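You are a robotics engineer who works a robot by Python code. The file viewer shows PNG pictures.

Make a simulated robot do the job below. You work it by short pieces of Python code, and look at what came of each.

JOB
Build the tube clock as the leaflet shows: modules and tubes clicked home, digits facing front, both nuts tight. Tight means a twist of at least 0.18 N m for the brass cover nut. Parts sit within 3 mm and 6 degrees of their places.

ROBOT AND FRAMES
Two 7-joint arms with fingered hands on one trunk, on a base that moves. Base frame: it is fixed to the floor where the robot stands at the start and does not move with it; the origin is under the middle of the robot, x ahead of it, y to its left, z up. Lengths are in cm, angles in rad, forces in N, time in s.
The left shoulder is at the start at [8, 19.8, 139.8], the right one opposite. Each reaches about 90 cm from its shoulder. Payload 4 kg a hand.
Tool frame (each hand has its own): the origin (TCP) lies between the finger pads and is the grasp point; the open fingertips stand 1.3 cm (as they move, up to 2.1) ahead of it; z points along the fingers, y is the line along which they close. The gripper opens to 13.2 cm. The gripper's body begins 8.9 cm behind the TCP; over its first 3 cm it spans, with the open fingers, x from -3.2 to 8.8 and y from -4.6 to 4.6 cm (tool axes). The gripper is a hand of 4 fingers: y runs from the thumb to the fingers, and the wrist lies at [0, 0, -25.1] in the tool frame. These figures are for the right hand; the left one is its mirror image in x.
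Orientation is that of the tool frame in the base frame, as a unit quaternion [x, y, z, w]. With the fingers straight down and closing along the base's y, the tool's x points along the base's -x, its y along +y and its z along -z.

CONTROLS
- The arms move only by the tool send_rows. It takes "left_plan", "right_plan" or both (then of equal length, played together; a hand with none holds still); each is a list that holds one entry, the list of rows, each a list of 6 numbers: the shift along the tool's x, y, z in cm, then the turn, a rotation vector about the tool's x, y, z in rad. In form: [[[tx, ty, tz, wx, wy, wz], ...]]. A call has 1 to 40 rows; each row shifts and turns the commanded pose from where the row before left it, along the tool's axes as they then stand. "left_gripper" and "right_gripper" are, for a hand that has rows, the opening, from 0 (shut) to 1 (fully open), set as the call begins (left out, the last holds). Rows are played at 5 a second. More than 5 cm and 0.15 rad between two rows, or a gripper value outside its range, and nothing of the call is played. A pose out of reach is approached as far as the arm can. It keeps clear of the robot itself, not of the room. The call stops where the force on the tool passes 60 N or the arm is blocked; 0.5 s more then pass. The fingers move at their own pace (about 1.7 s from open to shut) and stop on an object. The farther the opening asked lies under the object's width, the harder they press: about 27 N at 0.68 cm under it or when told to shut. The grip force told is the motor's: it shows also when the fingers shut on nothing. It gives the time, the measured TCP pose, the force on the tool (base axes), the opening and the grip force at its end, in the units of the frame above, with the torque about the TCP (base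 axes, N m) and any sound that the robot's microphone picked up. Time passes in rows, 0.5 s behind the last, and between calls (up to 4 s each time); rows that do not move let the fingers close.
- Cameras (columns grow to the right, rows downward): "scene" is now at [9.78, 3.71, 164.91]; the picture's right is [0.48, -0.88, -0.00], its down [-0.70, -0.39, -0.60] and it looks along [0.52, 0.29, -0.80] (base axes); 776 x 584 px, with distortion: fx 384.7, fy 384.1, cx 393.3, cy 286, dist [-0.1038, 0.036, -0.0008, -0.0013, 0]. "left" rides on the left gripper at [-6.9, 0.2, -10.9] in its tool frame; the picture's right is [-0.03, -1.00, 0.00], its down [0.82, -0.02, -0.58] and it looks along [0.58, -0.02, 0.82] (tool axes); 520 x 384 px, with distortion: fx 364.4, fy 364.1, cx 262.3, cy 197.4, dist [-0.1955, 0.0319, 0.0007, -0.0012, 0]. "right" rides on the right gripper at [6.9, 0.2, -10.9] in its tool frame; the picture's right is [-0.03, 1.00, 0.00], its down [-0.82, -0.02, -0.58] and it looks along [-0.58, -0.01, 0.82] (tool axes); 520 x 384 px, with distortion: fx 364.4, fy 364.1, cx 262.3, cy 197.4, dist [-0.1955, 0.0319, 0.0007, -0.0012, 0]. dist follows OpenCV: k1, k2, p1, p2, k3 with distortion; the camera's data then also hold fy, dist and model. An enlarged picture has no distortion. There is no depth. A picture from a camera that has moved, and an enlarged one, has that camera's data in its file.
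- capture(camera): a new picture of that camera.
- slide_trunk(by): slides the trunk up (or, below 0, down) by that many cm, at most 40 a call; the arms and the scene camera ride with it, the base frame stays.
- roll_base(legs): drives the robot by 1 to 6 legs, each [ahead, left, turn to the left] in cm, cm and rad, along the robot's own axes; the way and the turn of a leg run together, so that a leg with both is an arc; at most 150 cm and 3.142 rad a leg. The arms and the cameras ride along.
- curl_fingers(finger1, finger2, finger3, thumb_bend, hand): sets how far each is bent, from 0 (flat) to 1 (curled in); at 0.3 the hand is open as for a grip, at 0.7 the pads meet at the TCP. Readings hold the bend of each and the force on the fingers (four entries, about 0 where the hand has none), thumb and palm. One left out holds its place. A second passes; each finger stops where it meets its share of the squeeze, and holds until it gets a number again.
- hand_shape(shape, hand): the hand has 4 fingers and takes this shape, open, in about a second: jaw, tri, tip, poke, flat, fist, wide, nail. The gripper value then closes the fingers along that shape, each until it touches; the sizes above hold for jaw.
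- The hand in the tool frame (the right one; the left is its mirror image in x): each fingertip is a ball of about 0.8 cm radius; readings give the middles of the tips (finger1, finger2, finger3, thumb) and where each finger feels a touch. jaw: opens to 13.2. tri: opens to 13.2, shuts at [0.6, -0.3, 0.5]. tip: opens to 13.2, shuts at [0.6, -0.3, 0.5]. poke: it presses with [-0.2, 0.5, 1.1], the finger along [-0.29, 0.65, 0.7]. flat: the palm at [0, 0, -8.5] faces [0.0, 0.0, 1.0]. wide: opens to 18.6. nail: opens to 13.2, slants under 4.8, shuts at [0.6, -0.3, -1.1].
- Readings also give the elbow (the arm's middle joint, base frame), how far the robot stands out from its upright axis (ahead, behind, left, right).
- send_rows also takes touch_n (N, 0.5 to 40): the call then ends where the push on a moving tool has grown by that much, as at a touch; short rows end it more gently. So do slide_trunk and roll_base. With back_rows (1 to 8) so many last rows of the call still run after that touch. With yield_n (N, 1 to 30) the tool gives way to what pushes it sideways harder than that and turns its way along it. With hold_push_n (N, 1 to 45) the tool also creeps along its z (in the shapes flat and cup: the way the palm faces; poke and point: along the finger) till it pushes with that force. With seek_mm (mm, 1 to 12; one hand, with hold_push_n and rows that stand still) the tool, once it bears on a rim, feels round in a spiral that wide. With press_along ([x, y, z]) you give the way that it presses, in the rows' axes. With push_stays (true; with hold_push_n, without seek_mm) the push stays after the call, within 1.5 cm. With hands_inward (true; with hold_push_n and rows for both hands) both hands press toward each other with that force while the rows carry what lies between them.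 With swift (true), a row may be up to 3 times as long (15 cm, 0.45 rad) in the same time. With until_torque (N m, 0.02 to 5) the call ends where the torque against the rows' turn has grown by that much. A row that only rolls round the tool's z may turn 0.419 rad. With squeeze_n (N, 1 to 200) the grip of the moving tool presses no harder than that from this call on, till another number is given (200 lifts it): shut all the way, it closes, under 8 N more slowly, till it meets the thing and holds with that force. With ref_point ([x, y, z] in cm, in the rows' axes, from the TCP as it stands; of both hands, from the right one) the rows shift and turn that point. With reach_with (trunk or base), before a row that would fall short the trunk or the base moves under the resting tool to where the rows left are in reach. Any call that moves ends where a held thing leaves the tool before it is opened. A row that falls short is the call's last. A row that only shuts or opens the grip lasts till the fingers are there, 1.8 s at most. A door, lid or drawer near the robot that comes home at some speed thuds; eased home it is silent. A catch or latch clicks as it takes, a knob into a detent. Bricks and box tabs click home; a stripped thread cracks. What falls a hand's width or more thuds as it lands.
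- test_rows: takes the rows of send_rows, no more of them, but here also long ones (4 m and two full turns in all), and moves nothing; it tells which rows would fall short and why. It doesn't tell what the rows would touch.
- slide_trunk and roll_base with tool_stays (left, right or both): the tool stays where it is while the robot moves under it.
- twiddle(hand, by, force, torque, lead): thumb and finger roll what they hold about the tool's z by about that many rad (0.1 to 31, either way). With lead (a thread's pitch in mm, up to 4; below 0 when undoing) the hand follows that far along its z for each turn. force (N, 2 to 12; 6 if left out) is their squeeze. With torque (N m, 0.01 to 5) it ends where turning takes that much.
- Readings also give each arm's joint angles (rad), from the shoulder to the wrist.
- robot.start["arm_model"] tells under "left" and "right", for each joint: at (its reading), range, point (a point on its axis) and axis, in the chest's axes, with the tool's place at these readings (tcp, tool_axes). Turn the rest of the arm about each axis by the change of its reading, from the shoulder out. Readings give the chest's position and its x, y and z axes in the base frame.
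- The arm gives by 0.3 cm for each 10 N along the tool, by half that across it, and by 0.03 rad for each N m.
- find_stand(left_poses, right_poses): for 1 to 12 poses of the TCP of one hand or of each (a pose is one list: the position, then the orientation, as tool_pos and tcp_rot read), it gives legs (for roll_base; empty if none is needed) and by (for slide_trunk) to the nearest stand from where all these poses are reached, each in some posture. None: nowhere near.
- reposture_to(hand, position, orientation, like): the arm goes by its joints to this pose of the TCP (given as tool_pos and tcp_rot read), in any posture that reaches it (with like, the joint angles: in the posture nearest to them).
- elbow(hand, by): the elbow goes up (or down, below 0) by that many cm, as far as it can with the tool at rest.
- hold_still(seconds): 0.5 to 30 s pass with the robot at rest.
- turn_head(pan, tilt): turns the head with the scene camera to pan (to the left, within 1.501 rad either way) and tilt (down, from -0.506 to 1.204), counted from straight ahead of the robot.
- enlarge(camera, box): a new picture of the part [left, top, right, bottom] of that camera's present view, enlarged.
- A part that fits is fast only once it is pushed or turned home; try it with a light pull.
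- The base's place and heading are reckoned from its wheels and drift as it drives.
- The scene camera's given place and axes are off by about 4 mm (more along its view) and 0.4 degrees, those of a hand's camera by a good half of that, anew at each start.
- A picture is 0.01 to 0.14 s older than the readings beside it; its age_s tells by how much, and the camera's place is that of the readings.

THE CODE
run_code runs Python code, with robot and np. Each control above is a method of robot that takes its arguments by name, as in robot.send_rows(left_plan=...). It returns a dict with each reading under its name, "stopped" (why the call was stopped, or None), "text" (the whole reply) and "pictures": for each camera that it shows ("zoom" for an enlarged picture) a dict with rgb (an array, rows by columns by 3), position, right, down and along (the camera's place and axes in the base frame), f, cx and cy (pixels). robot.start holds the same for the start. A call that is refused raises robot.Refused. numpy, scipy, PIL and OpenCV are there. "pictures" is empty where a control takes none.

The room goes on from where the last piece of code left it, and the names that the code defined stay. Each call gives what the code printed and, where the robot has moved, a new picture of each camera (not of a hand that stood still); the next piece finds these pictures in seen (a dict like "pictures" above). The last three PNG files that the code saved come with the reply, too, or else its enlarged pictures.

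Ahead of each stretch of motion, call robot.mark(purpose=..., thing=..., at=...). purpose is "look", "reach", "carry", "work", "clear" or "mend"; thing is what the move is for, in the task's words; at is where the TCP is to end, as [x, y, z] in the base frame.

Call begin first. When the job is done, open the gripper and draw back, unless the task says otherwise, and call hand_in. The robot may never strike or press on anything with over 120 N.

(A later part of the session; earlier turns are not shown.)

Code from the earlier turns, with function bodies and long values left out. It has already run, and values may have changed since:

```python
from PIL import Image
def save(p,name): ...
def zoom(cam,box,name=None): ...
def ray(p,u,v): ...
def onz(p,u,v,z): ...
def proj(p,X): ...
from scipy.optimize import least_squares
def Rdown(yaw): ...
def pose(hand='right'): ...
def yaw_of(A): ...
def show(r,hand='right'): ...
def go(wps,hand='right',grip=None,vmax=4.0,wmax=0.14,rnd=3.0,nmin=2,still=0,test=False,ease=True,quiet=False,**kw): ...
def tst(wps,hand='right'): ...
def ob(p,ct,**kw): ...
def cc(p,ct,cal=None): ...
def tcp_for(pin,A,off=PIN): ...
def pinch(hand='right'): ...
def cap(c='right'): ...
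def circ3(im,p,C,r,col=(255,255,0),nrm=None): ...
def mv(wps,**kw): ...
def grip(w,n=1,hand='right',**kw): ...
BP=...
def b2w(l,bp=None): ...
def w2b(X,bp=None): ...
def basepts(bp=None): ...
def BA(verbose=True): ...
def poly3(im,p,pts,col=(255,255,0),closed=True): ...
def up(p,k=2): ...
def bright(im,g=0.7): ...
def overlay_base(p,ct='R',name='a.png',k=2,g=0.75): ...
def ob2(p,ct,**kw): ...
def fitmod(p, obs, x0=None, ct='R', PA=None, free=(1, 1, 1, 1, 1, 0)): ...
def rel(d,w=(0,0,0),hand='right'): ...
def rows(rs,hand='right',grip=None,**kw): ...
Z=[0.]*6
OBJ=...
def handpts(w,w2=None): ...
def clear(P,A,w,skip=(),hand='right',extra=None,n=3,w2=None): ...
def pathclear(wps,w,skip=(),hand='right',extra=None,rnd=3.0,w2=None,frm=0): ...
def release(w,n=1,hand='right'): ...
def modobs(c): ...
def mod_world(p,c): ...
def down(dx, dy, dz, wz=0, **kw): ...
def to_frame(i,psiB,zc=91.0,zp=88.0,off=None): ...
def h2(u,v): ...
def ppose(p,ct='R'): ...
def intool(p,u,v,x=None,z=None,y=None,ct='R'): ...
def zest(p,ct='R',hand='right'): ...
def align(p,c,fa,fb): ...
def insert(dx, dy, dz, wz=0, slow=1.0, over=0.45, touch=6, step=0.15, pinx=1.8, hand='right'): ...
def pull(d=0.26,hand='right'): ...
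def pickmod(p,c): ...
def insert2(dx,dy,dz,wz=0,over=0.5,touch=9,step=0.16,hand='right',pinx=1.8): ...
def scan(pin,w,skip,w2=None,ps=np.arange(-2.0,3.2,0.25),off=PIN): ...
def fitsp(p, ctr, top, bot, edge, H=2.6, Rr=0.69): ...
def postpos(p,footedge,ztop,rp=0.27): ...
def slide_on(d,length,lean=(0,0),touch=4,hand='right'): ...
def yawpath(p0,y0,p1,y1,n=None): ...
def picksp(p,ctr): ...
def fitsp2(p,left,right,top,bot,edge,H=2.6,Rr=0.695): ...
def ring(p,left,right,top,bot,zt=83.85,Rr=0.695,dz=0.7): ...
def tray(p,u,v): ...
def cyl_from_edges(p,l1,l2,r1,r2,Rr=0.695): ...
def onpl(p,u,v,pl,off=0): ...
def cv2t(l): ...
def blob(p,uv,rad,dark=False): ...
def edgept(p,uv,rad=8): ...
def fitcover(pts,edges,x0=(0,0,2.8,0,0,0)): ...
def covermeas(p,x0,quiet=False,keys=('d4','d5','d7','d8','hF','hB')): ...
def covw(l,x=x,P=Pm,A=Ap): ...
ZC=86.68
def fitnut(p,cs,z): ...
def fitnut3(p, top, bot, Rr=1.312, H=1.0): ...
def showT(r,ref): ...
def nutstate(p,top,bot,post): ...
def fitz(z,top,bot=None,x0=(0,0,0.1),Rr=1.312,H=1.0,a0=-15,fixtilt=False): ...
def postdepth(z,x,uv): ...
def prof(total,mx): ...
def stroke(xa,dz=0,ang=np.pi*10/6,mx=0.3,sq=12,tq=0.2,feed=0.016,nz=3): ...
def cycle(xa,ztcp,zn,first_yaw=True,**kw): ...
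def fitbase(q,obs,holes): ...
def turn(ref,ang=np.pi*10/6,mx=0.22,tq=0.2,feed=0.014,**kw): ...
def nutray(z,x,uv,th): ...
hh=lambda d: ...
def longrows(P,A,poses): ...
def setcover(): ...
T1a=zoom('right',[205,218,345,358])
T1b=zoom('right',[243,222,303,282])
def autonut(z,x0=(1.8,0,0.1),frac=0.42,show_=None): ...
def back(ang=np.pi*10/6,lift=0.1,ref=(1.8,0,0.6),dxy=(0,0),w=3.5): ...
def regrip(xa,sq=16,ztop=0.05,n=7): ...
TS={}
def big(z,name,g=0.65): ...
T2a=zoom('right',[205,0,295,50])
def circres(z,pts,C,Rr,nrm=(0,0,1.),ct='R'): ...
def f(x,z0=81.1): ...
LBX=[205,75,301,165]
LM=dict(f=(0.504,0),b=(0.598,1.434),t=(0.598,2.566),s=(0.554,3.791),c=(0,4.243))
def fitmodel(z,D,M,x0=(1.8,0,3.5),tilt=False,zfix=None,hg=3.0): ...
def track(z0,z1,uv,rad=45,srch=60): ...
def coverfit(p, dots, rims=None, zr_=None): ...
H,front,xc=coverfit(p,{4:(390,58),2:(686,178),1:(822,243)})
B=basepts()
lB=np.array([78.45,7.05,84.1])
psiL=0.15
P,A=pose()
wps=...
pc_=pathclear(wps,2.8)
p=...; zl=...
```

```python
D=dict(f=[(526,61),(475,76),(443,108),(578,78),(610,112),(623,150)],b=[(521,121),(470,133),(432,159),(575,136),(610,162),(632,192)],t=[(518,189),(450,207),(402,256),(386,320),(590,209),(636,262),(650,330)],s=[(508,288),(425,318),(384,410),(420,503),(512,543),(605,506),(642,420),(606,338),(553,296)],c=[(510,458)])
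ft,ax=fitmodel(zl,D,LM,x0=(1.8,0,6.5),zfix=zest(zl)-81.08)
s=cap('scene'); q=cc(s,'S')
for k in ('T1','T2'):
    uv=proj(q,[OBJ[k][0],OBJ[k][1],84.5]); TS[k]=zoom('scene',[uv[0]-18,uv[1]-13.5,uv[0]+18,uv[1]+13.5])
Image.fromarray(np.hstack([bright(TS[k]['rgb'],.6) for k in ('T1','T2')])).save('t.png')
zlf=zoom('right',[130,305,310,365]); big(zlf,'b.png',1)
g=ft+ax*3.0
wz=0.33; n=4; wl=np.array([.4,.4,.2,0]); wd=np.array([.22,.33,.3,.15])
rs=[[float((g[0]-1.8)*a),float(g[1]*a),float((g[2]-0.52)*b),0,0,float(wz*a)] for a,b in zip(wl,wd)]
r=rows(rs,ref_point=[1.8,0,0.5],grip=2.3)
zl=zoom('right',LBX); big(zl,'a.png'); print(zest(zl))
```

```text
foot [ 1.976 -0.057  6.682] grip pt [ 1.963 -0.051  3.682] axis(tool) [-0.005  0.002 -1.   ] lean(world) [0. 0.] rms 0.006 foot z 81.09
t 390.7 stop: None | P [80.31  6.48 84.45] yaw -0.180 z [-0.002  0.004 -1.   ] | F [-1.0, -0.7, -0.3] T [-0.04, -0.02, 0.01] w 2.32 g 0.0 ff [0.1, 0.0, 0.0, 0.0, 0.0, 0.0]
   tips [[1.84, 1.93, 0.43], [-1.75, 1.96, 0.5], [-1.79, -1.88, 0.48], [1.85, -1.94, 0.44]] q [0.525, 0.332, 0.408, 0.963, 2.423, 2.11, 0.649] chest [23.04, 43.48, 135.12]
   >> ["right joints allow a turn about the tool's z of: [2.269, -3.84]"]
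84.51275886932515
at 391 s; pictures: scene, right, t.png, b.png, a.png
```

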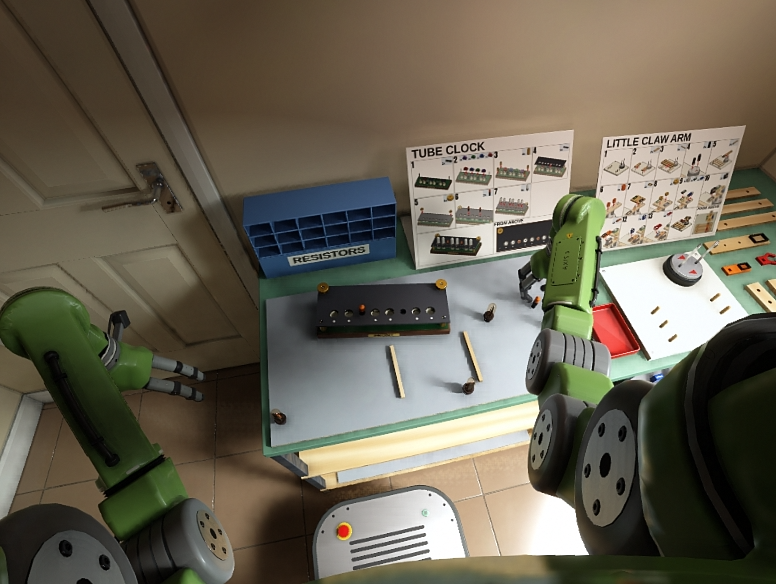

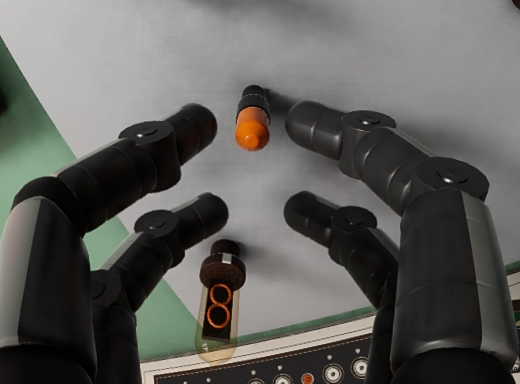

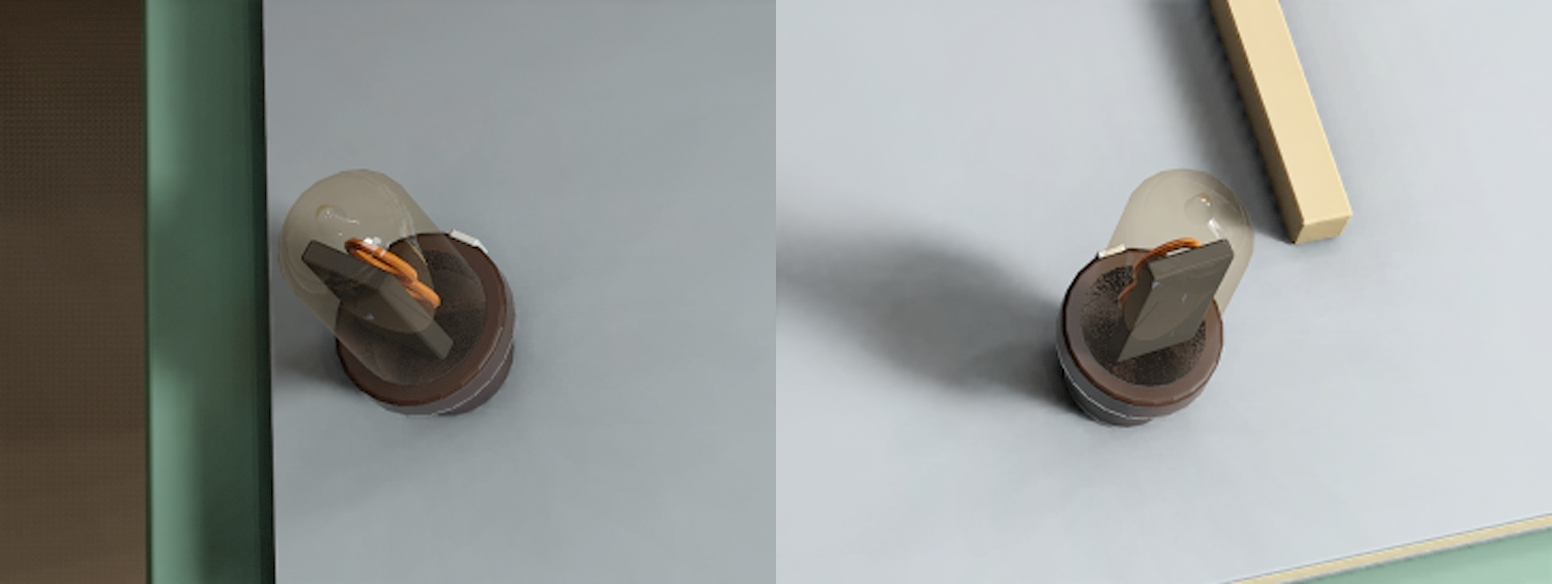

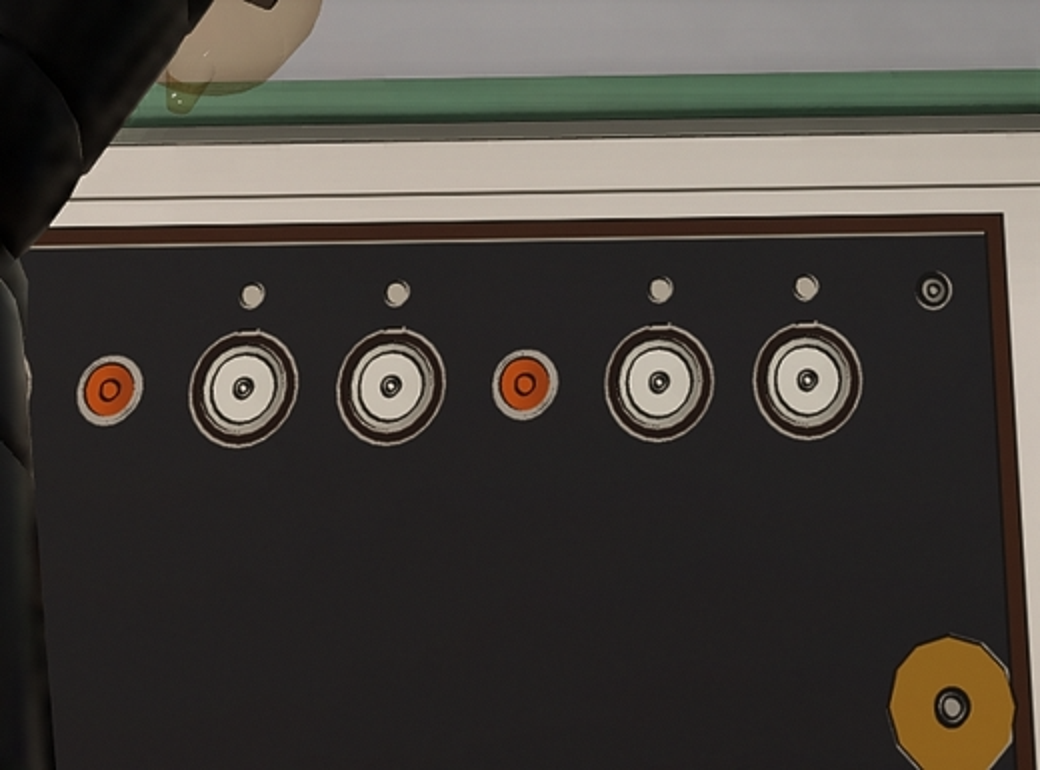

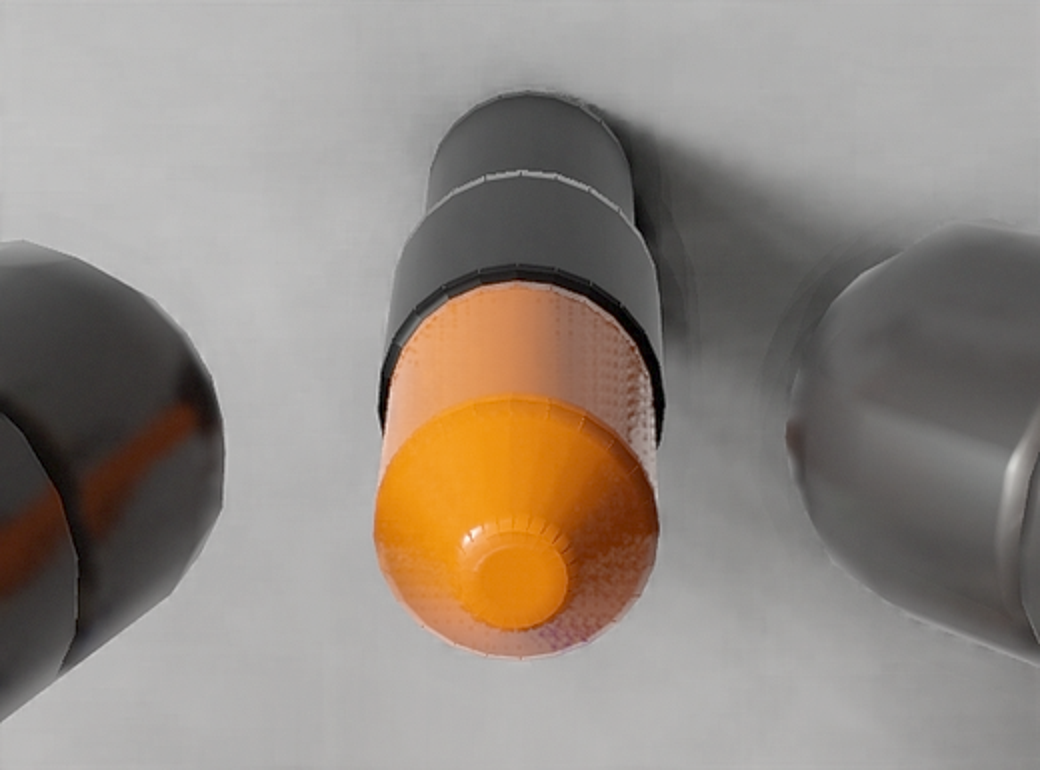

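```python
T4a=zoom('right',[160,232,290,372]); big(T4a,'t.png')
D=dict(f=[(528,91),(478,103),(443,136),(429,175),(582,104),(618,138),(632,178)],b=[(522,173),(468,185),(428,210),(405,243),(580,186),(618,213),(642,243)],t=[(517,263),(445,285),(394,338),(378,405),(588,280),(643,336),(664,410)],s=[(510,394),(420,424),(373,520),(420,624),(520,659),(612,625),(660,528),(635,458),(585,416)],c=[(516,583)])
ft,ax=fitmodel(zl,D,LM,zfix=zest(zl)-81.08); g=ft+3*ax
if abs(g[0]-1.8)<0.055 and abs(g[1])<0.12:
    r=grip(0,n=6,squeeze_n=6); r=grip(0,n=3,squeeze_n=13)
    zl=zoom('right',LBX); big(zl,'a.png')
```

```text
foot [1.788 0.023 3.451] grip pt [1.799 0.033 0.451] axis(tool) [ 0.003  0.003 -1.   ] lean(world) [-0.  0.] rms 0.006 foot z 81.06
t 392.6 stop: None | P [80.2   6.66 84.45] yaw -0.178 z [-0.002  0.004 -1.   ] | F [-0.3, 0.3, 0.0] T [-0.04, -0.04, -0.02] w 0.53 g 5.3 ff [5.2, 0.0, 0.1, 0.1, 5.1, 0.1]
   tips [[1.79, 1.18, 0.53], [-1.85, 0.53, 0.47], [-1.83, -0.73, 0.41], [1.78, -1.13, 0.52]] q [0.525, 0.332, 0.408, 0.963, 2.423, 2.108, 0.649] chest [23.04, 43.48, 135.12]
   >> ['right_touch: [[1.8, 0.55, 0.52], -, -, [1.91, -0.42, 0.53]]', "right joints allow a turn about the tool's z of: [2.269, -3.84]"]
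t 393.3 stop: None | P [80.2   6.66 84.46] yaw -0.178 z [-0.002  0.004 -1.   ] | F [-0.4, -0.2, -0.5] T [0.0, -0.02, -0.01] w 0.45 g 13.4 ff [11.2, 0.1, 0.0, 0.0, 11.3, 0.0]
   tips [[1.8, 1.09, 0.51], [-1.87, 0.39, 0.37], [-1.75, -0.57, 0.36], [1.84, -0.99, 0.54]] q [0.525, 0.332, 0.408, 0.963, 2.423, 2.108, 0.649] chest [23.04, 43.48, 135.12]
   >> ['right_touch: [[1.81, 0.59, 0.45], -, -, [1.91, -0.54, 0.52]]', "right joints allow a turn about the tool's z of: [2.269, -3.84]"]
at 393 s; pictures: scene, right, t.png, a.png
```

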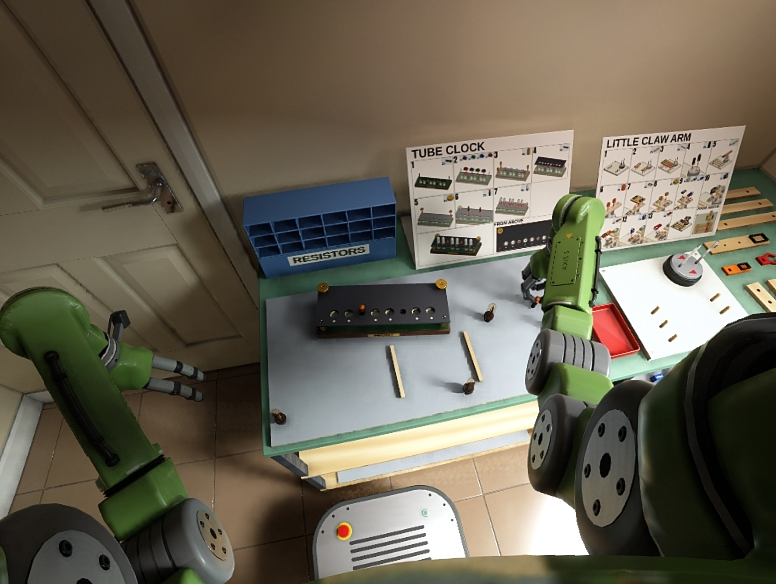

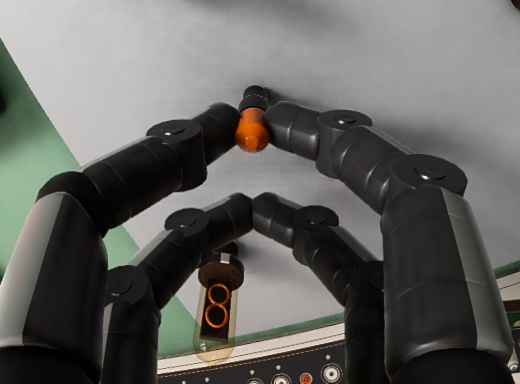

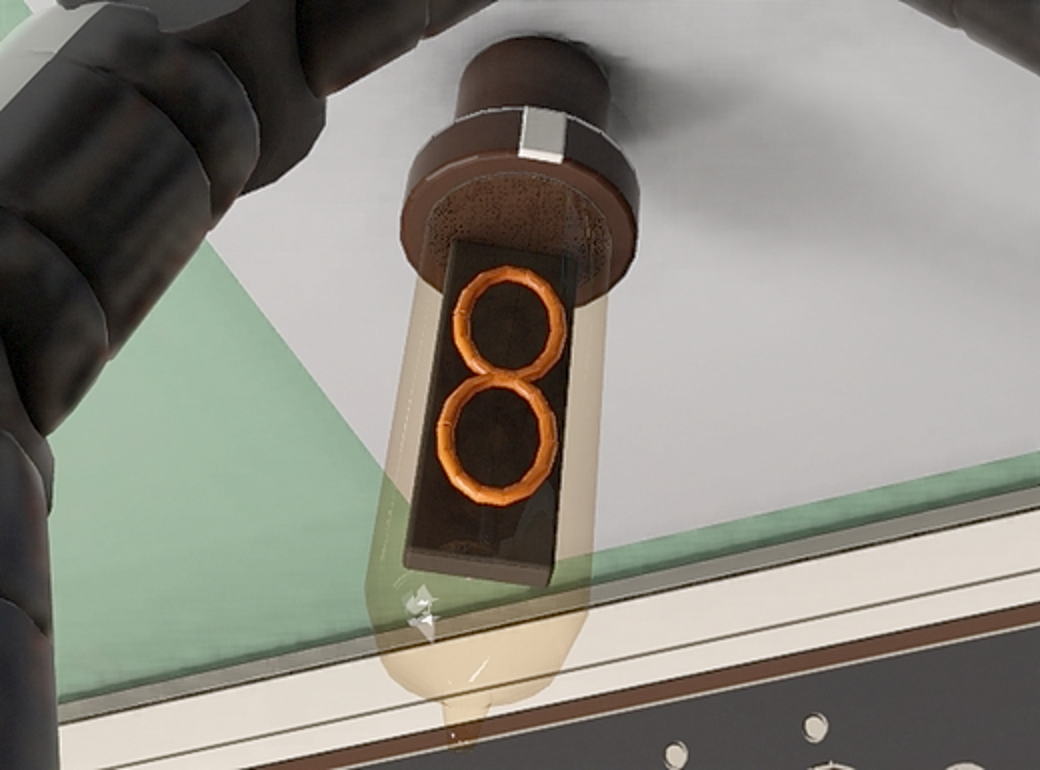

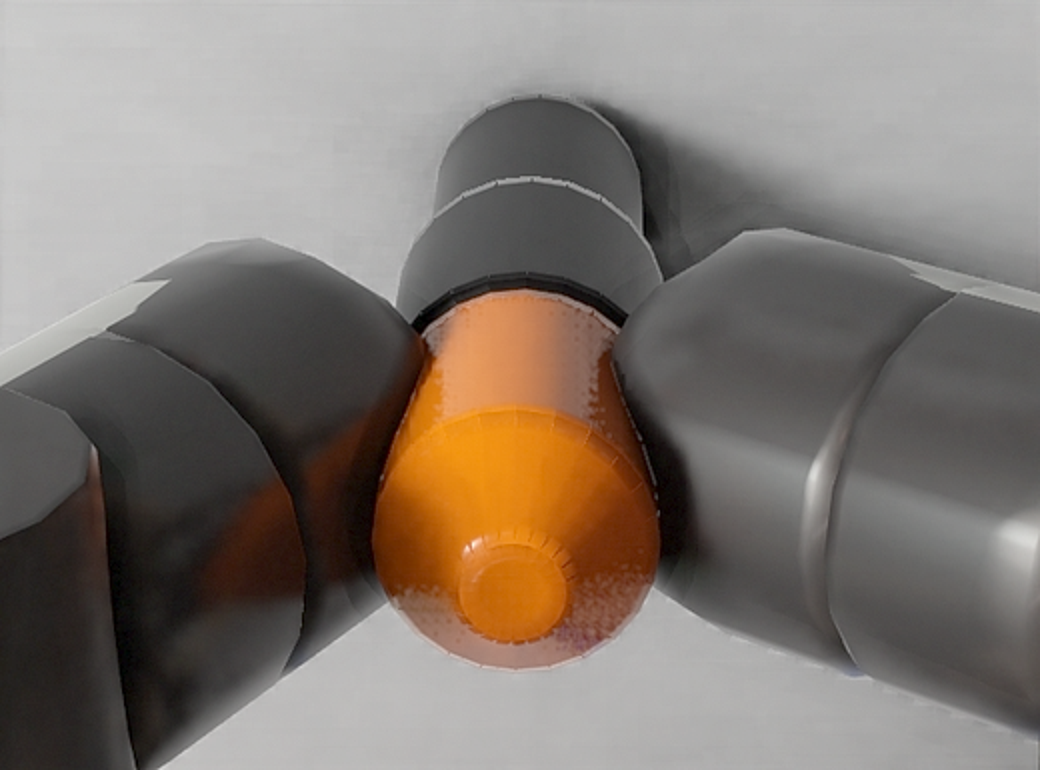

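```python
del OBJ['lampB']
FO=np.array([1.78,0.05,3.42]); psiP=0.0
Pv=tcp_for([*B['s6'][:2],ZC+0.5],psiP,off=FO); print(Pv)
P,A=pose()
wps=[(P+[0,0.3,5.5],-0.18),(P+[0,7,8.9],-0.15),(Pv+[0,-0.5,2.8],psiP),(Pv,psiP)]
pc_=pathclear(wps,1.1,w2=0,extra=[[1.8,0,z,0.6] for z in (0,1,2,2.85)],rnd=2.5); print(pc_)
robot.mark(purpose='carry',thing='orange lamp',at=[float(v) for v in Pv-[0,0,2.05]])
r=mv(wps,vmax=3.5,rnd=2.5)
p=cap('right'); save(up(p),'b.png')
zl=zoom('right',[195,50,311,165]); big(zl,'a.png',0.5)
```

```text
[77.575 38.745 90.6  ]
[(0.47, 'cov-1_-5'), (0.47, 'cov2_-5'), (0.49, 'cov-1_-2'), (1.81, 'T3')]
t 397.0 stop: None | P [77.64 38.52 90.62] yaw -0.002 z [ 0.  0. -1.] | F [0.3, -0.1, -0.8] T [0.01, 0.02, 0.02] w 0.45 g 12.9 ff [11.3, 0.0, 0.0, 0.1, 11.4, 0.1]
   tips [[1.8, 1.09, 0.51], [-1.87, 0.39, 0.37], [-1.75, -0.57, 0.36], [1.84, -0.99, 0.54]] q [-0.152, 0.141, 0.579, 1.218, 2.145, 2.515, 0.874] chest [22.87, 43.61, 135.11]
   >> ['right_touch: [[1.8, 0.68, 0.46], -, -, [1.91, -0.4, 0.51]]', "right joints allow a turn about the tool's z of: [2.269, -4.189]"]
at 397 s; pictures: scene, right, b.png, a.png
```

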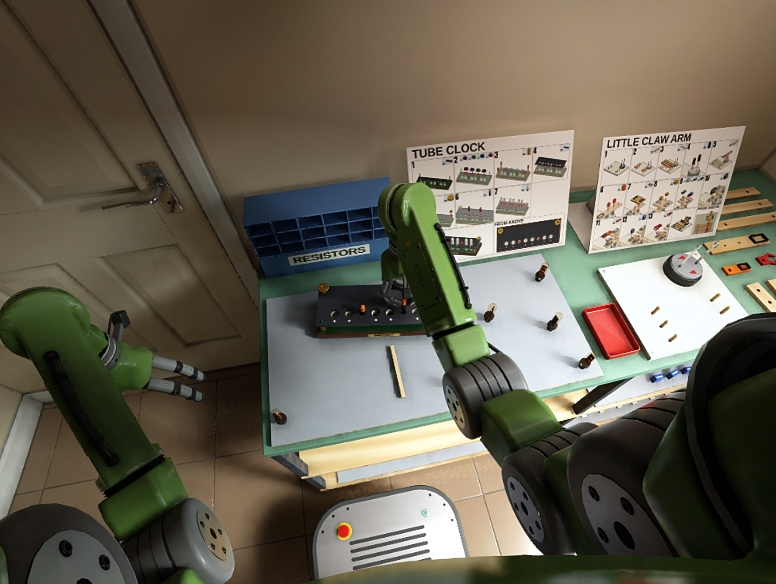

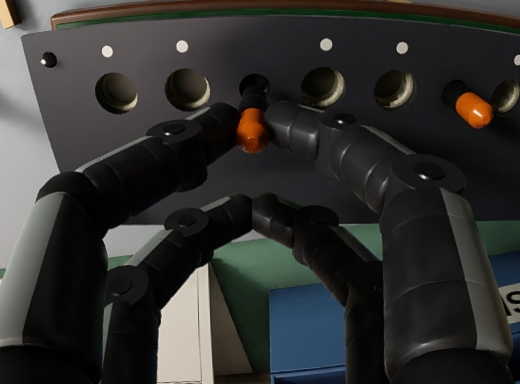

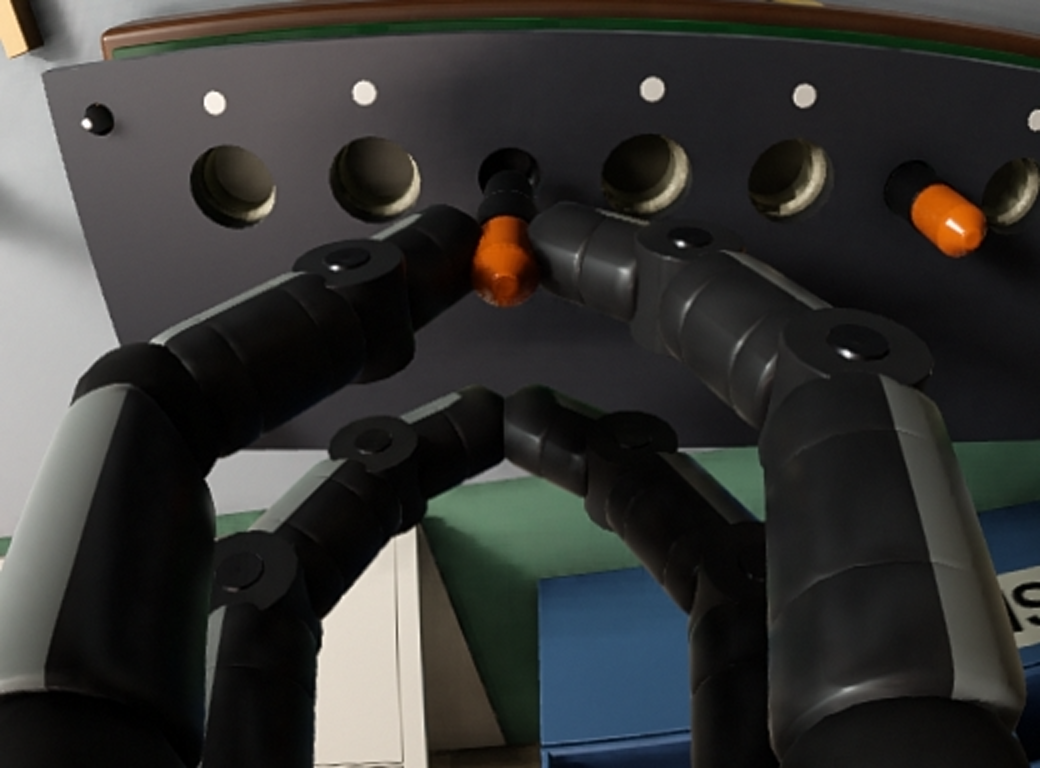

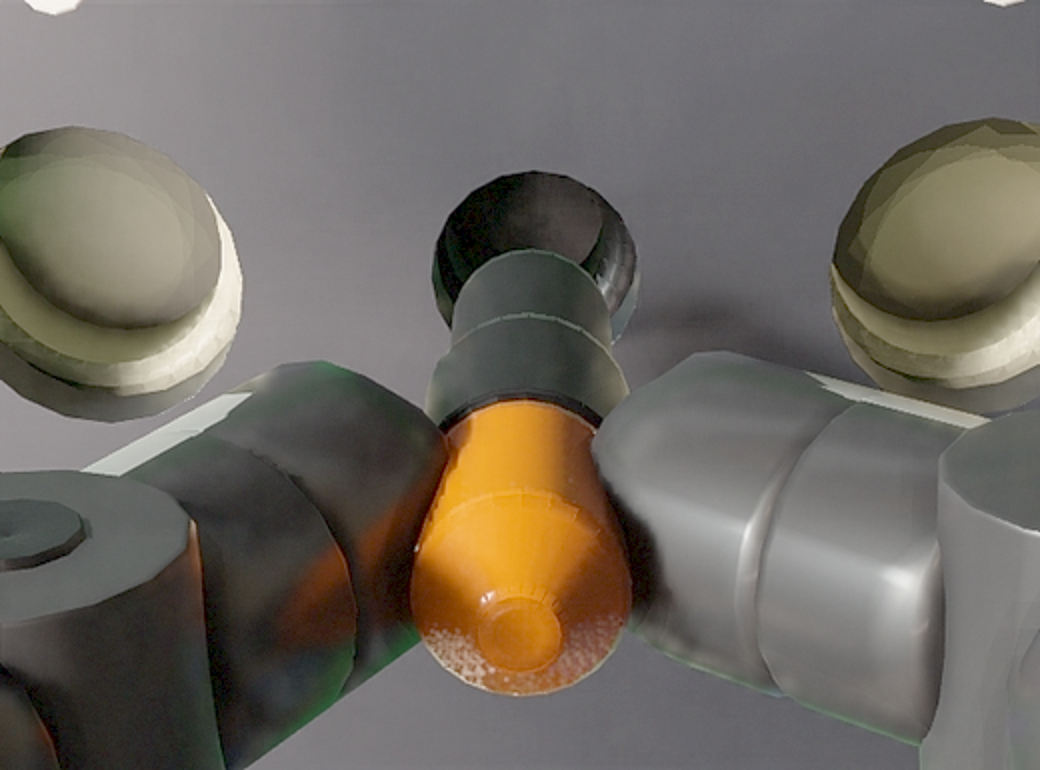

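```python
H,front,xc=coverfit(p,{8:(214,102),7:(364,92),5:(652,89),4:(804,96)},{6:[(535,171),(485,183),(448,216),(432,268),(438,318),(590,187),(625,222),(639,272),(630,320)]},zl)
D=dict(f=[(533,250),(492,260),(463,288),(452,325),(574,261),(602,290),(611,325)],b=[(528,316),(485,325),(452,348),(432,378),(572,327),(602,350),(622,378)],t=[(521,390),(475,401),(440,428),(570,402),(601,424)],s=[(520,491),(450,516),(411,590),(452,672),(520,696),(595,670),(631,590),(610,537),(576,505)],c=[(519,635)])
ft,ax=fitmodel(zl,D,LM,tilt=True); d=H(6)-ft; print('hole',H(6),'delta',d)
if np.abs(d[:2]).max()<0.4:
    r=rows([[float(d[0]*.6),float(d[1]*.6),0.15,0,0,0],[float(d[0]*.4),float(d[1]*.4),0.3,0,0,0],[0,0,float(d[2]+0.15-0.45),0,0,0]],touch_n=4)
    p=cap('right'); save(up(p),'b.png')
    zl=zoom('right',[195,50,311,165]); big(zl,'a.png',0.5)
```

```text
cover [75.737 43.28  -0.019 86.664  0.674  0.965] rms 0.011 z by zest 86.62
foot [1.756 0.035 3.47 ] grip pt [1.738 0.047 0.47 ] axis(tool) [-0.006  0.004 -1.   ] lean(world) [0.005 0.003] rms 0.007 foot z 87.20
hole [1.924 0.043 4.051] delta [0.169 0.008 0.582]
t 398.1 stop: None | P [77.27 38.56 89.83] yaw -0.002 z [ 0.  0. -1.] | F [1.6, -0.2, -0.3] T [0.01, -0.02, 0.0] w 0.45 g 13.0 ff [11.4, 0.0, 0.0, 0.0, 11.4, 0.1]
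   tips [[1.8, 1.09, 0.51], [-1.87, 0.39, 0.37], [-1.75, -0.57, 0.36], [1.84, -0.99, 0.54]] q [-0.152, 0.136, 0.557, 1.232, 2.168, 2.485, 0.899] chest [22.86, 43.62, 135.11]
   >> ['right_touch: [[1.84, 0.62, 0.47], -, -, [1.85, -0.57, 0.53]]', "right joints allow a turn about the tool's z of: [2.269, -4.189]"]
at 398 s; pictures: scene, right, b.png, a.png
```

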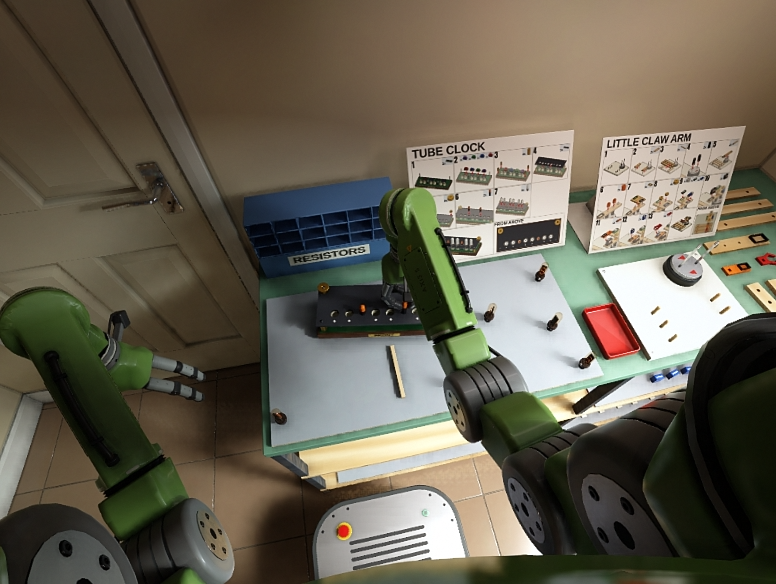

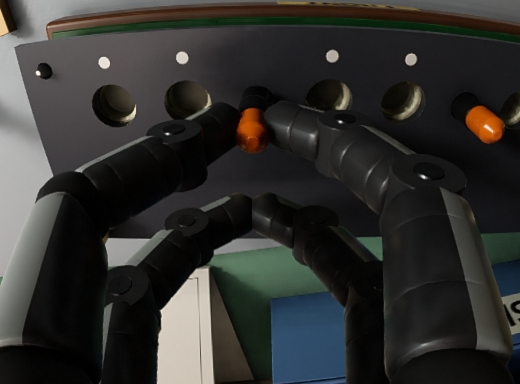

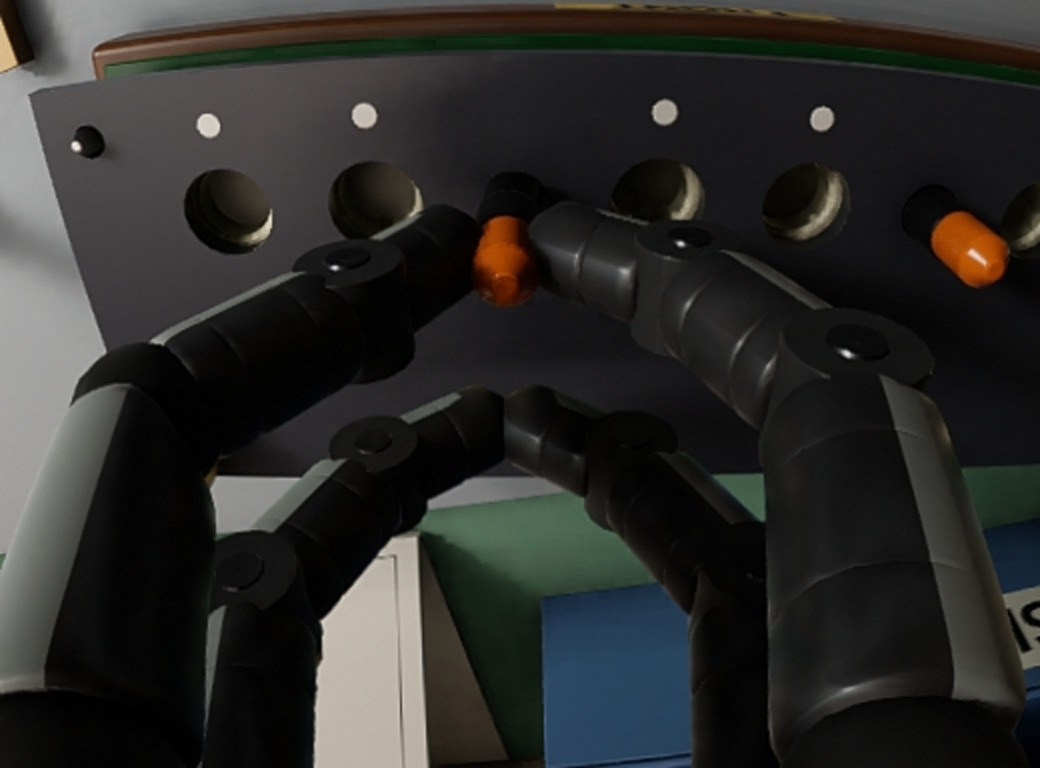

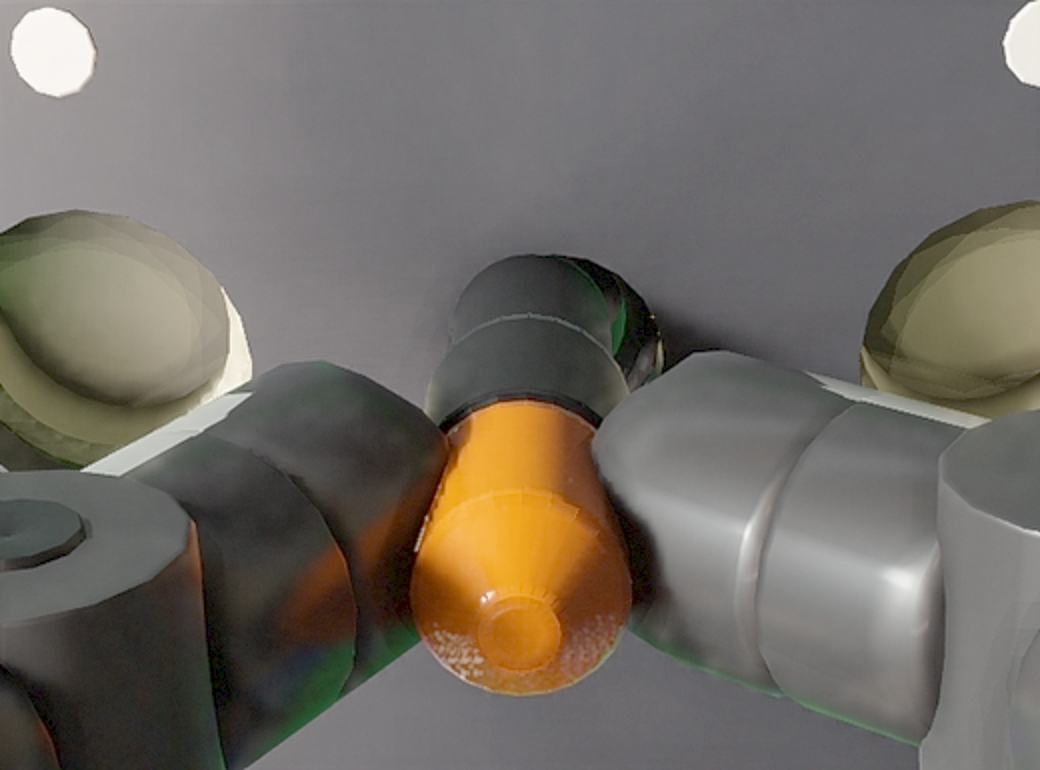

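```python
H,front,xc=coverfit(p,{8:(208,125),7:(364,115),5:(664,112),4:(821,119)},{6:[(560,254),(600,264),(635,290),(657,325),(664,360)]},zl)
d=H(6)-ft; print('hole',H(6),'delta',d)
if np.abs(d[:2]).max()<0.3:
    robot.mark(purpose='work',thing='orange lamp',at=[77.5,38.75,88.55])
    d=d*0.85
    r=rows([[float(d[0]*.6),float(d[1]*.6),0.05,0,0,0],[float(d[0]*.4),float(d[1]*.4),0.12,0,0,0]]+[[0,0,0.14,0,0,0]]*11,touch_n=9)
    p=cap('right'); save(up(p),'b.png'); print(zest(p))
```

```text
cover [75.812 43.334 -0.02  86.672  0.678  0.965] rms 0.008 z by zest 86.62
hole [1.647 0.165 3.256] delta [-0.109  0.131 -0.214]
t 401.4 stop: None | P [77.56 38.65 88.54] yaw -0.002 z [ 0.  0. -1.] | F [-0.8, -2.8, 7.9] T [-0.04, 0.19, 0.03] w 0.5 g 13.0 ff [12.4, 0.1, 0.0, 0.0, 15.6, 0.0]
   tips [[1.8, 1.09, 0.51], [-1.87, 0.39, 0.37], [-1.75, -0.57, 0.36], [1.96, -1.0, 0.42]] q [-0.154, 0.162, 0.501, 1.227, 2.22, 2.416, 0.951] chest [22.71, 43.49, 135.21]
   >> ['right_touch: [[1.81, 0.6, 0.54], -, -, [1.94, -0.52, 0.51]]', "right joints allow a turn about the tool's z of: [2.094, -4.189]", 'heard: snap']
88.61373883872145
at 401 s; pictures: scene, right, b.png
```

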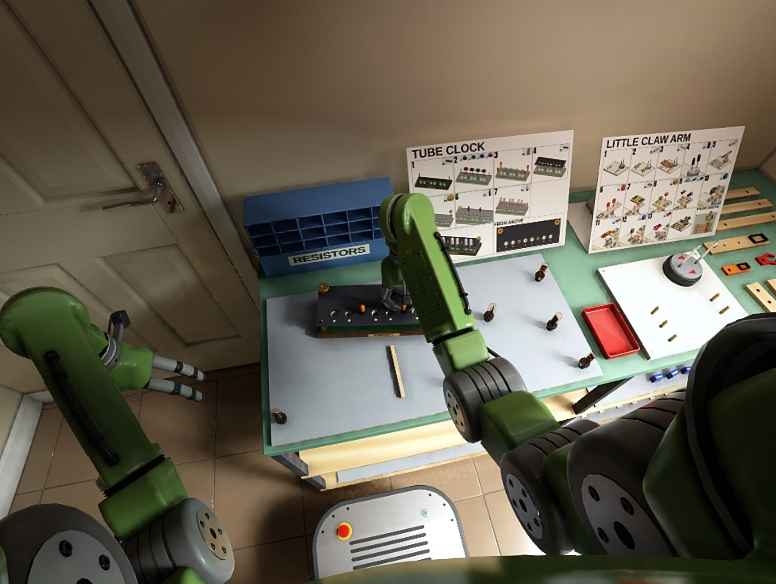

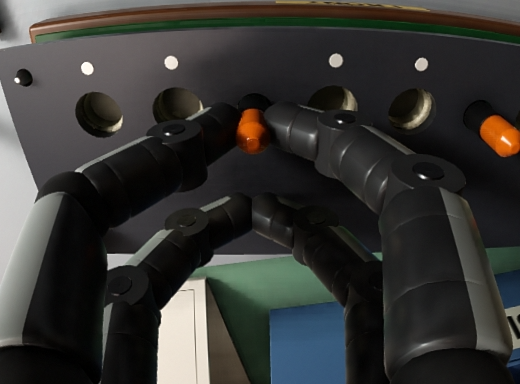

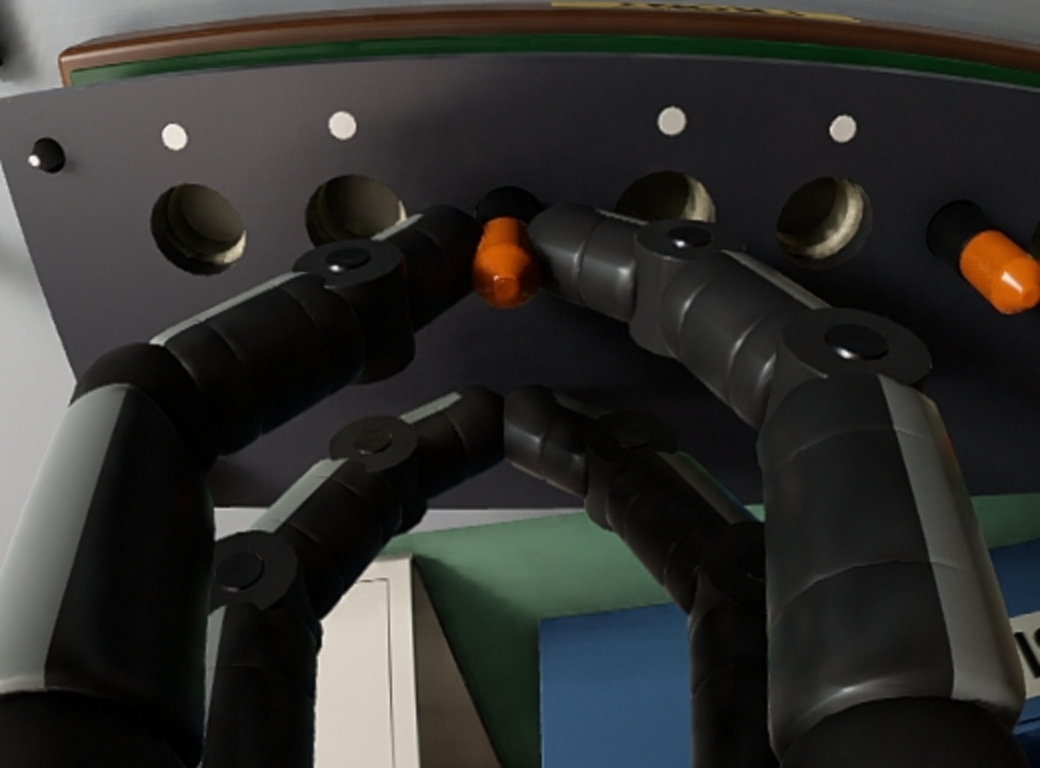

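```python
r=pull(0.6)
p=cap('right'); H,front,xc=coverfit(p,{8:(178,135),7:(344,124),5:(671,120),4:(840,127)}); print(H(6))
# tube model from T4a and T1b/T1a
T4D=dict(f=[(535,35),(490,47),(463,75),(580,50),(604,76)],b=[(520,107),(470,115),(430,142),(410,172),(580,120),(615,147),(634,180)],t=[(480,157),(440,173),(408,201),(400,225),(410,262),(590,168),(625,197),(639,232),(630,268),(600,297)])
T1D=dict(f=[(500,47),(420,65),(360,100),(330,145),(580,62),(640,100),(675,150)],b=[(503,207),(428,217),(358,243),(302,282),(260,330),(578,212),(745,308),(775,352)],t=[(500,308),(430,315),(365,338),(300,380),(250,440),(232,510),(245,575),(785,470),(796,520),(780,580),(740,635),(680,675)])
def f(x):
    R1,R2,h1,h2_=x[4:8]; e=[]
    for z,D,xy in ((T4a,T4D,x[0:2]),(T1b,T1D,x[2:4])):
        for k,Rr,h in (('f',R1,0),('b',R2,h1),('t',R2,h2_)): e+=circres(z,D[k],np.r_[xy,81.07+h],Rr)
    return np.array(e)
st=least_squares(f,[86.3,3.6,54.6,64.7,.85,1.15,1.4,1.9]); print(st.x,np.abs(st.fun).max())
def hgt(z,uv,xy,ct='R'):
    o,d=ray(cc(z,ct),*(h2(*uv) if ct=='R' else uv)); s_=np.linalg.lstsq(np.c_[[0,0,1.],-d],o-np.r_[xy,81.07],rcond=None)[0]; return s_[0]
print('tip h',hgt(T4a,(460,745),st.x[:2]),hgt(T1a,(517,705),st.x[2:4]))
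q=cc(T4a,'R')
for nm,uv,h in (('tabL',(519,152),st.x[7]),('tabR',(563,157),st.x[7])):
    X=onz(q,*h2(*uv),81.07+h); print(nm,X[:2]-st.x[:2])
for h in (5.4,5.7,6.0):
    a=onz(q,*h2(405,548),81.07+h)[:2]-st.x[:2]; b=onz(q,*h2(552,568),81.07+h)[:2]-st.x[:2]; print(h,a,b,np.linalg.norm(a-b),np.arctan2(*(b-a)[::-1]))
for uv1,uv2 in (((366,575),(590,590)),((412,290),(610,310))):
    o,a=ray(q,*h2(*uv1)); _,b=ray(q,*h2(*uv2)); 
    for d in (a,b): n=np.cross(d,[0,0,1.]); n/=np.linalg.norm(n); print('glass R',abs(n[:2]@(st.x[:2]-o[:2])))
print('shoulder h',hgt(T4a,(478,590),st.x[:2]))
```

```text
t 402.4 stop: None | P [77.63 38.71 88.69] yaw -0.002 z [ 0.  0. -1.] | F [0.4, -0.8, -1.9] T [0.03, -0.05, 0.03] w 0.47 g 12.8 ff [10.8, 0.0, 0.0, 0.0, 12.1, 0.1]
   tips [[1.8, 1.09, 0.51], [-1.87, 0.39, 0.37], [-1.75, -0.57, 0.36], [1.93, -0.99, 0.5]] q [-0.154, 0.154, 0.51, 1.232, 2.211, 2.428, 0.942] chest [23.16, 43.4, 135.26]
   >> ['right_touch: [[1.87, 0.56, 0.49], -, -, [1.88, -0.55, 0.47]]', "right joints allow a turn about the tool's z of: [2.094, -4.189]"]
PULL [0.1, -1.15, -1.55]
cover [75.832 43.263 -0.02  86.71   0.68   0.965] rms 0.002 z by zest 86.69
[1.806 0.049 2.022]
[86.533  3.507 54.421 64.587  0.788  1.152  1.451  2.039] 0.027758326836482793
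tip h 7.0466460092048955 7.097727598496659
tabL [-1.118  0.305]
tabR [-0.97  0.69]
5.4 [-0.132 -0.626] [0.387 0.48 ] 1.2220956449165874 1.1317637148405637
5.7 [-0.555 -0.45 ] [-0.052  0.619] 1.1815277950722616 1.1317637148405622
6.0 [-0.977 -0.274] [-0.492  0.759] 1.1409599452279295 1.1317637148405715
glass R 0.9016739234669908
glass R 0.8941843601455769
glass R 0.9303472251709043
glass R 0.9177088230724001
shoulder h 5.778200472162328
at 402 s; pictures: scene
```

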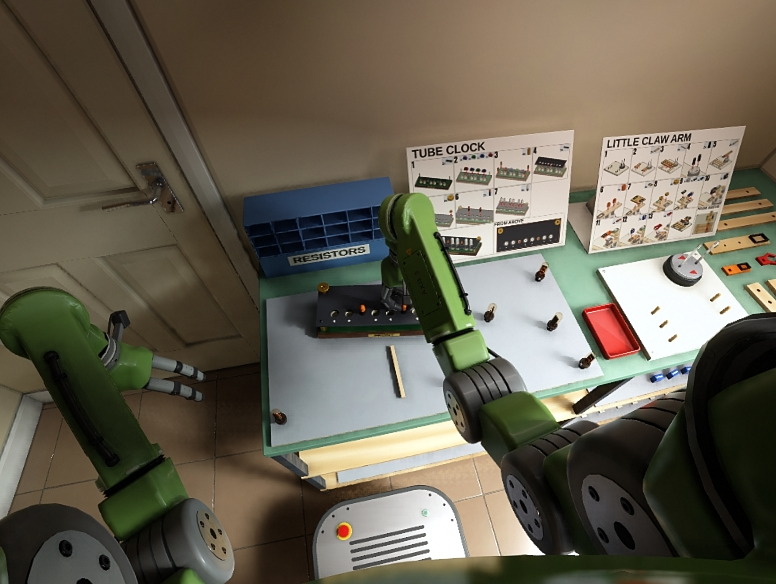

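```python
def edgedir(z,a,b,ct,h=5.4):
    q=cc(z,ct); f_=(lambda uv:h2(*uv)) if ct=='R' else (lambda uv:uv)
    A_=onz(q,*f_(a),81.07+h);B_=onz(q,*f_(b),81.07+h); v=B_-A_; return np.arctan2(v[1],v[0]),np.linalg.norm(v)
def face(z,a,b,ct,approx):
    t,L=edgedir(z,a,b,ct); c=[t+np.pi/2,t-np.pi/2]; c=min(c,key=lambda v:abs(np.angle(np.exp(1j*(v-approx))))); return float(np.angle(np.exp(1j*c))),round(L,2)
FC={'T1':face(T1a,(440,515),(560,550),'R',-0.5),'T2':face(T2a,(305,105),(738,165),'R',0.3),'T3':face(TS['T3'],(433,193),(417,255),'S',1.3),
    'T4':face(T4a,(405,548),(552,568),'R',2.7),'T5':face(TS['T5'],(401,193),(445,261),'S',-1.0),'T6':face(TS['T6'],(441,183),(498,254),'S',2.2)}
print(FC)
TP={'T1':st.x[2:4],'T4':st.x[0:2]}
for k,uv in (('T3',(372,330)),('T5',(352,916-584)),('T6',(1124-776,898-584)),('T2',(1143-776,327)),('T1',(421,320)),('T4',(1133-776,337))):
    print(k,onz(cc(TS[k],'S'),*uv,81.07+2.04)[:2],OBJ[k][:2])
```

```text
{'T1': (-0.38051039560020644, np.float64(1.14)), 'T2': (0.24743877037277917, np.float64(1.21)), 'T3': (1.1605373196478066, np.float64(1.18)), 'T4': (2.7025600416354605, np.float64(1.22)), 'T5': (-1.3180848971875951, np.float64(1.24)), 'T6': (1.9333418590380858, np.float64(1.18))}
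T3 [75.64  18.851] (np.float64(75.54193135987964), np.float64(18.845612236365042))
T5 [72.326  4.522] (np.float64(72.27360446647054), np.float64(4.552301024164507))
T6 [62.647 -0.205] (np.float64(62.42703333629901), np.float64(-0.13748956261672873))
T2 [58.744 26.364] (np.float64(58.85132170342824), np.float64(26.345187728795914))
T1 [54.541 64.63 ] (np.float64(54.64133868565621), np.float64(64.66861424817091))
T4 [86.345  3.686] (np.float64(86.33724852254883), np.float64(3.6260348813556433))
at 402 s; pictures: none, as the robot has not moved
```

```python
BP.update(x0=75.83,y0=43.28,th=-0.0195); B=basepts(); setcover()
for k in ('BL','BR'): OBJ[k]=(B[k+'t'][0],B[k+'t'][1],1.35,88.1)
OBJ['lamp3']=(*B['s3'][:2],0.6,89.3); OBJ['lamp6']=(*B['s6'][:2],0.6,89.3)
TP={'T1':np.array([54.48,64.6]),'T2':np.array([58.78,26.35]),'T3':np.array([75.62,18.85]),'T4':np.array([86.42,3.58]),'T5':np.array([72.33,4.52]),'T6':np.array([62.6,-0.2])}
for k,v in TP.items(): OBJ[k]=(v[0],v[1],1.0,88.15)
HG=4.6; FRONT=np.pi+BP['th']; SOCK=[1,2,4,5,7,8]
def cl(pin,psi,objs,w,w2=None):
    A=Rdown(psi); Hh=handpts(w,w2); W=tcp_for(pin,A)+Hh[:,:3]@A.T
    return min([9]+[float((np.hypot(np.maximum(np.hypot(W[:,0]-x,W[:,1]-y)-rr,0),np.maximum(W[:,2]-zt,0))-Hh[:,3]).min()) for x,y,rr,zt in objs])
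PS=np.arange(-1.9,3.7,0.1)
fixed=[OBJ[k] for k in ('lamp3','lamp6','BL','BR','FL','FR')]
def clboth(pin,ps,objs): return min(cl(pin,ps,objs,3.0),cl(pin,ps,objs,1.6,0.0))
CF={s_:np.array([clboth(np.r_[B['s%d'%s_][:2],85.17+HG],ps,fixed) for ps in PS]) for s_ in SOCK}
CN={(a,b):np.array([clboth(np.r_[B['s%d'%a][:2],85.17+HG],ps,[(*B['s%d'%b][:2],0.93,92.0)]) for ps in PS]) for a in SOCK for b in SOCK if a!=b}
sh=np.array([33.6,25.2])
def q7(xy,ps): return 0.62+np.arctan2(*(xy-sh)[::-1])*0.95-ps
opts={}
for t in TP:
    for i,ps in enumerate(PS):
        for k in (-1,0,1):
            pk=ps-(FRONT-FC[t][0])+2*np.pi*k
            if abs(q7(TP[t],pk))<2.6: opts.setdefault(t,[]).append((i,pk,{u:cl(np.r_[TP[t],81.07+HG],pk,[OBJ[u]],3.4) for u in TP if u!=t},cl(np.r_[TP[t],81.07+HG],pk,[v for k_,v in OBJ.items() if k_.startswith('cov')]+fixed,3.4)))
import heapq,itertools
def tm(a,b,da,wr): return max(np.linalg.norm(a-b)/17+0.8,abs(da)/wr)
beam=[(0,(),B['s6'][:2],0.0)]
for step in range(6):
    nb_={}
    for c,seq,pos,yaw in beam:
        ut={s_[0] for s_ in seq}; us={s_[1] for s_ in seq}
        for t in TP:
            if t in ut: continue
            for s_ in SOCK:
                if s_ in us: continue
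                cc_=CF[s_].copy()
                for b in us: cc_=np.minimum(cc_,CN[(s_,b)])
                S=B['s%d'%s_][:2]
                for i,pk,cu,c0 in opts[t]:
                    if cc_[i]<0.85 or abs(q7(S,PS[i]))>2.65: continue
                    cp=min([c0]+[v for u,v in cu.items() if u not in ut])
                    if cp<1.2: continue
                    c2=c+tm(pos,TP[t],pk-yaw,1.1)+tm(TP[t],S,PS[i]-pk,0.75)+0.6*max(0,1.4-cc_[i])
                    key=(frozenset(ut|{t}),frozenset(us|{s_}),s_,i//2)
                    if key not in nb_ or nb_[key][0]>c2: nb_[key]=(c2,seq+((t,s_,round(float(pk),2),round(float(PS[i]),2),round(float(cc_[i]),1),round(cp,1)),),S,PS[i])
    beam=heapq.nsmallest(2500,nb_.values(),key=lambda v:v[0])
for b in beam[:4]: print(round(b[0],1),b[1])
```

```text
at 402 s; pictures: none, as the robot has not moved
```

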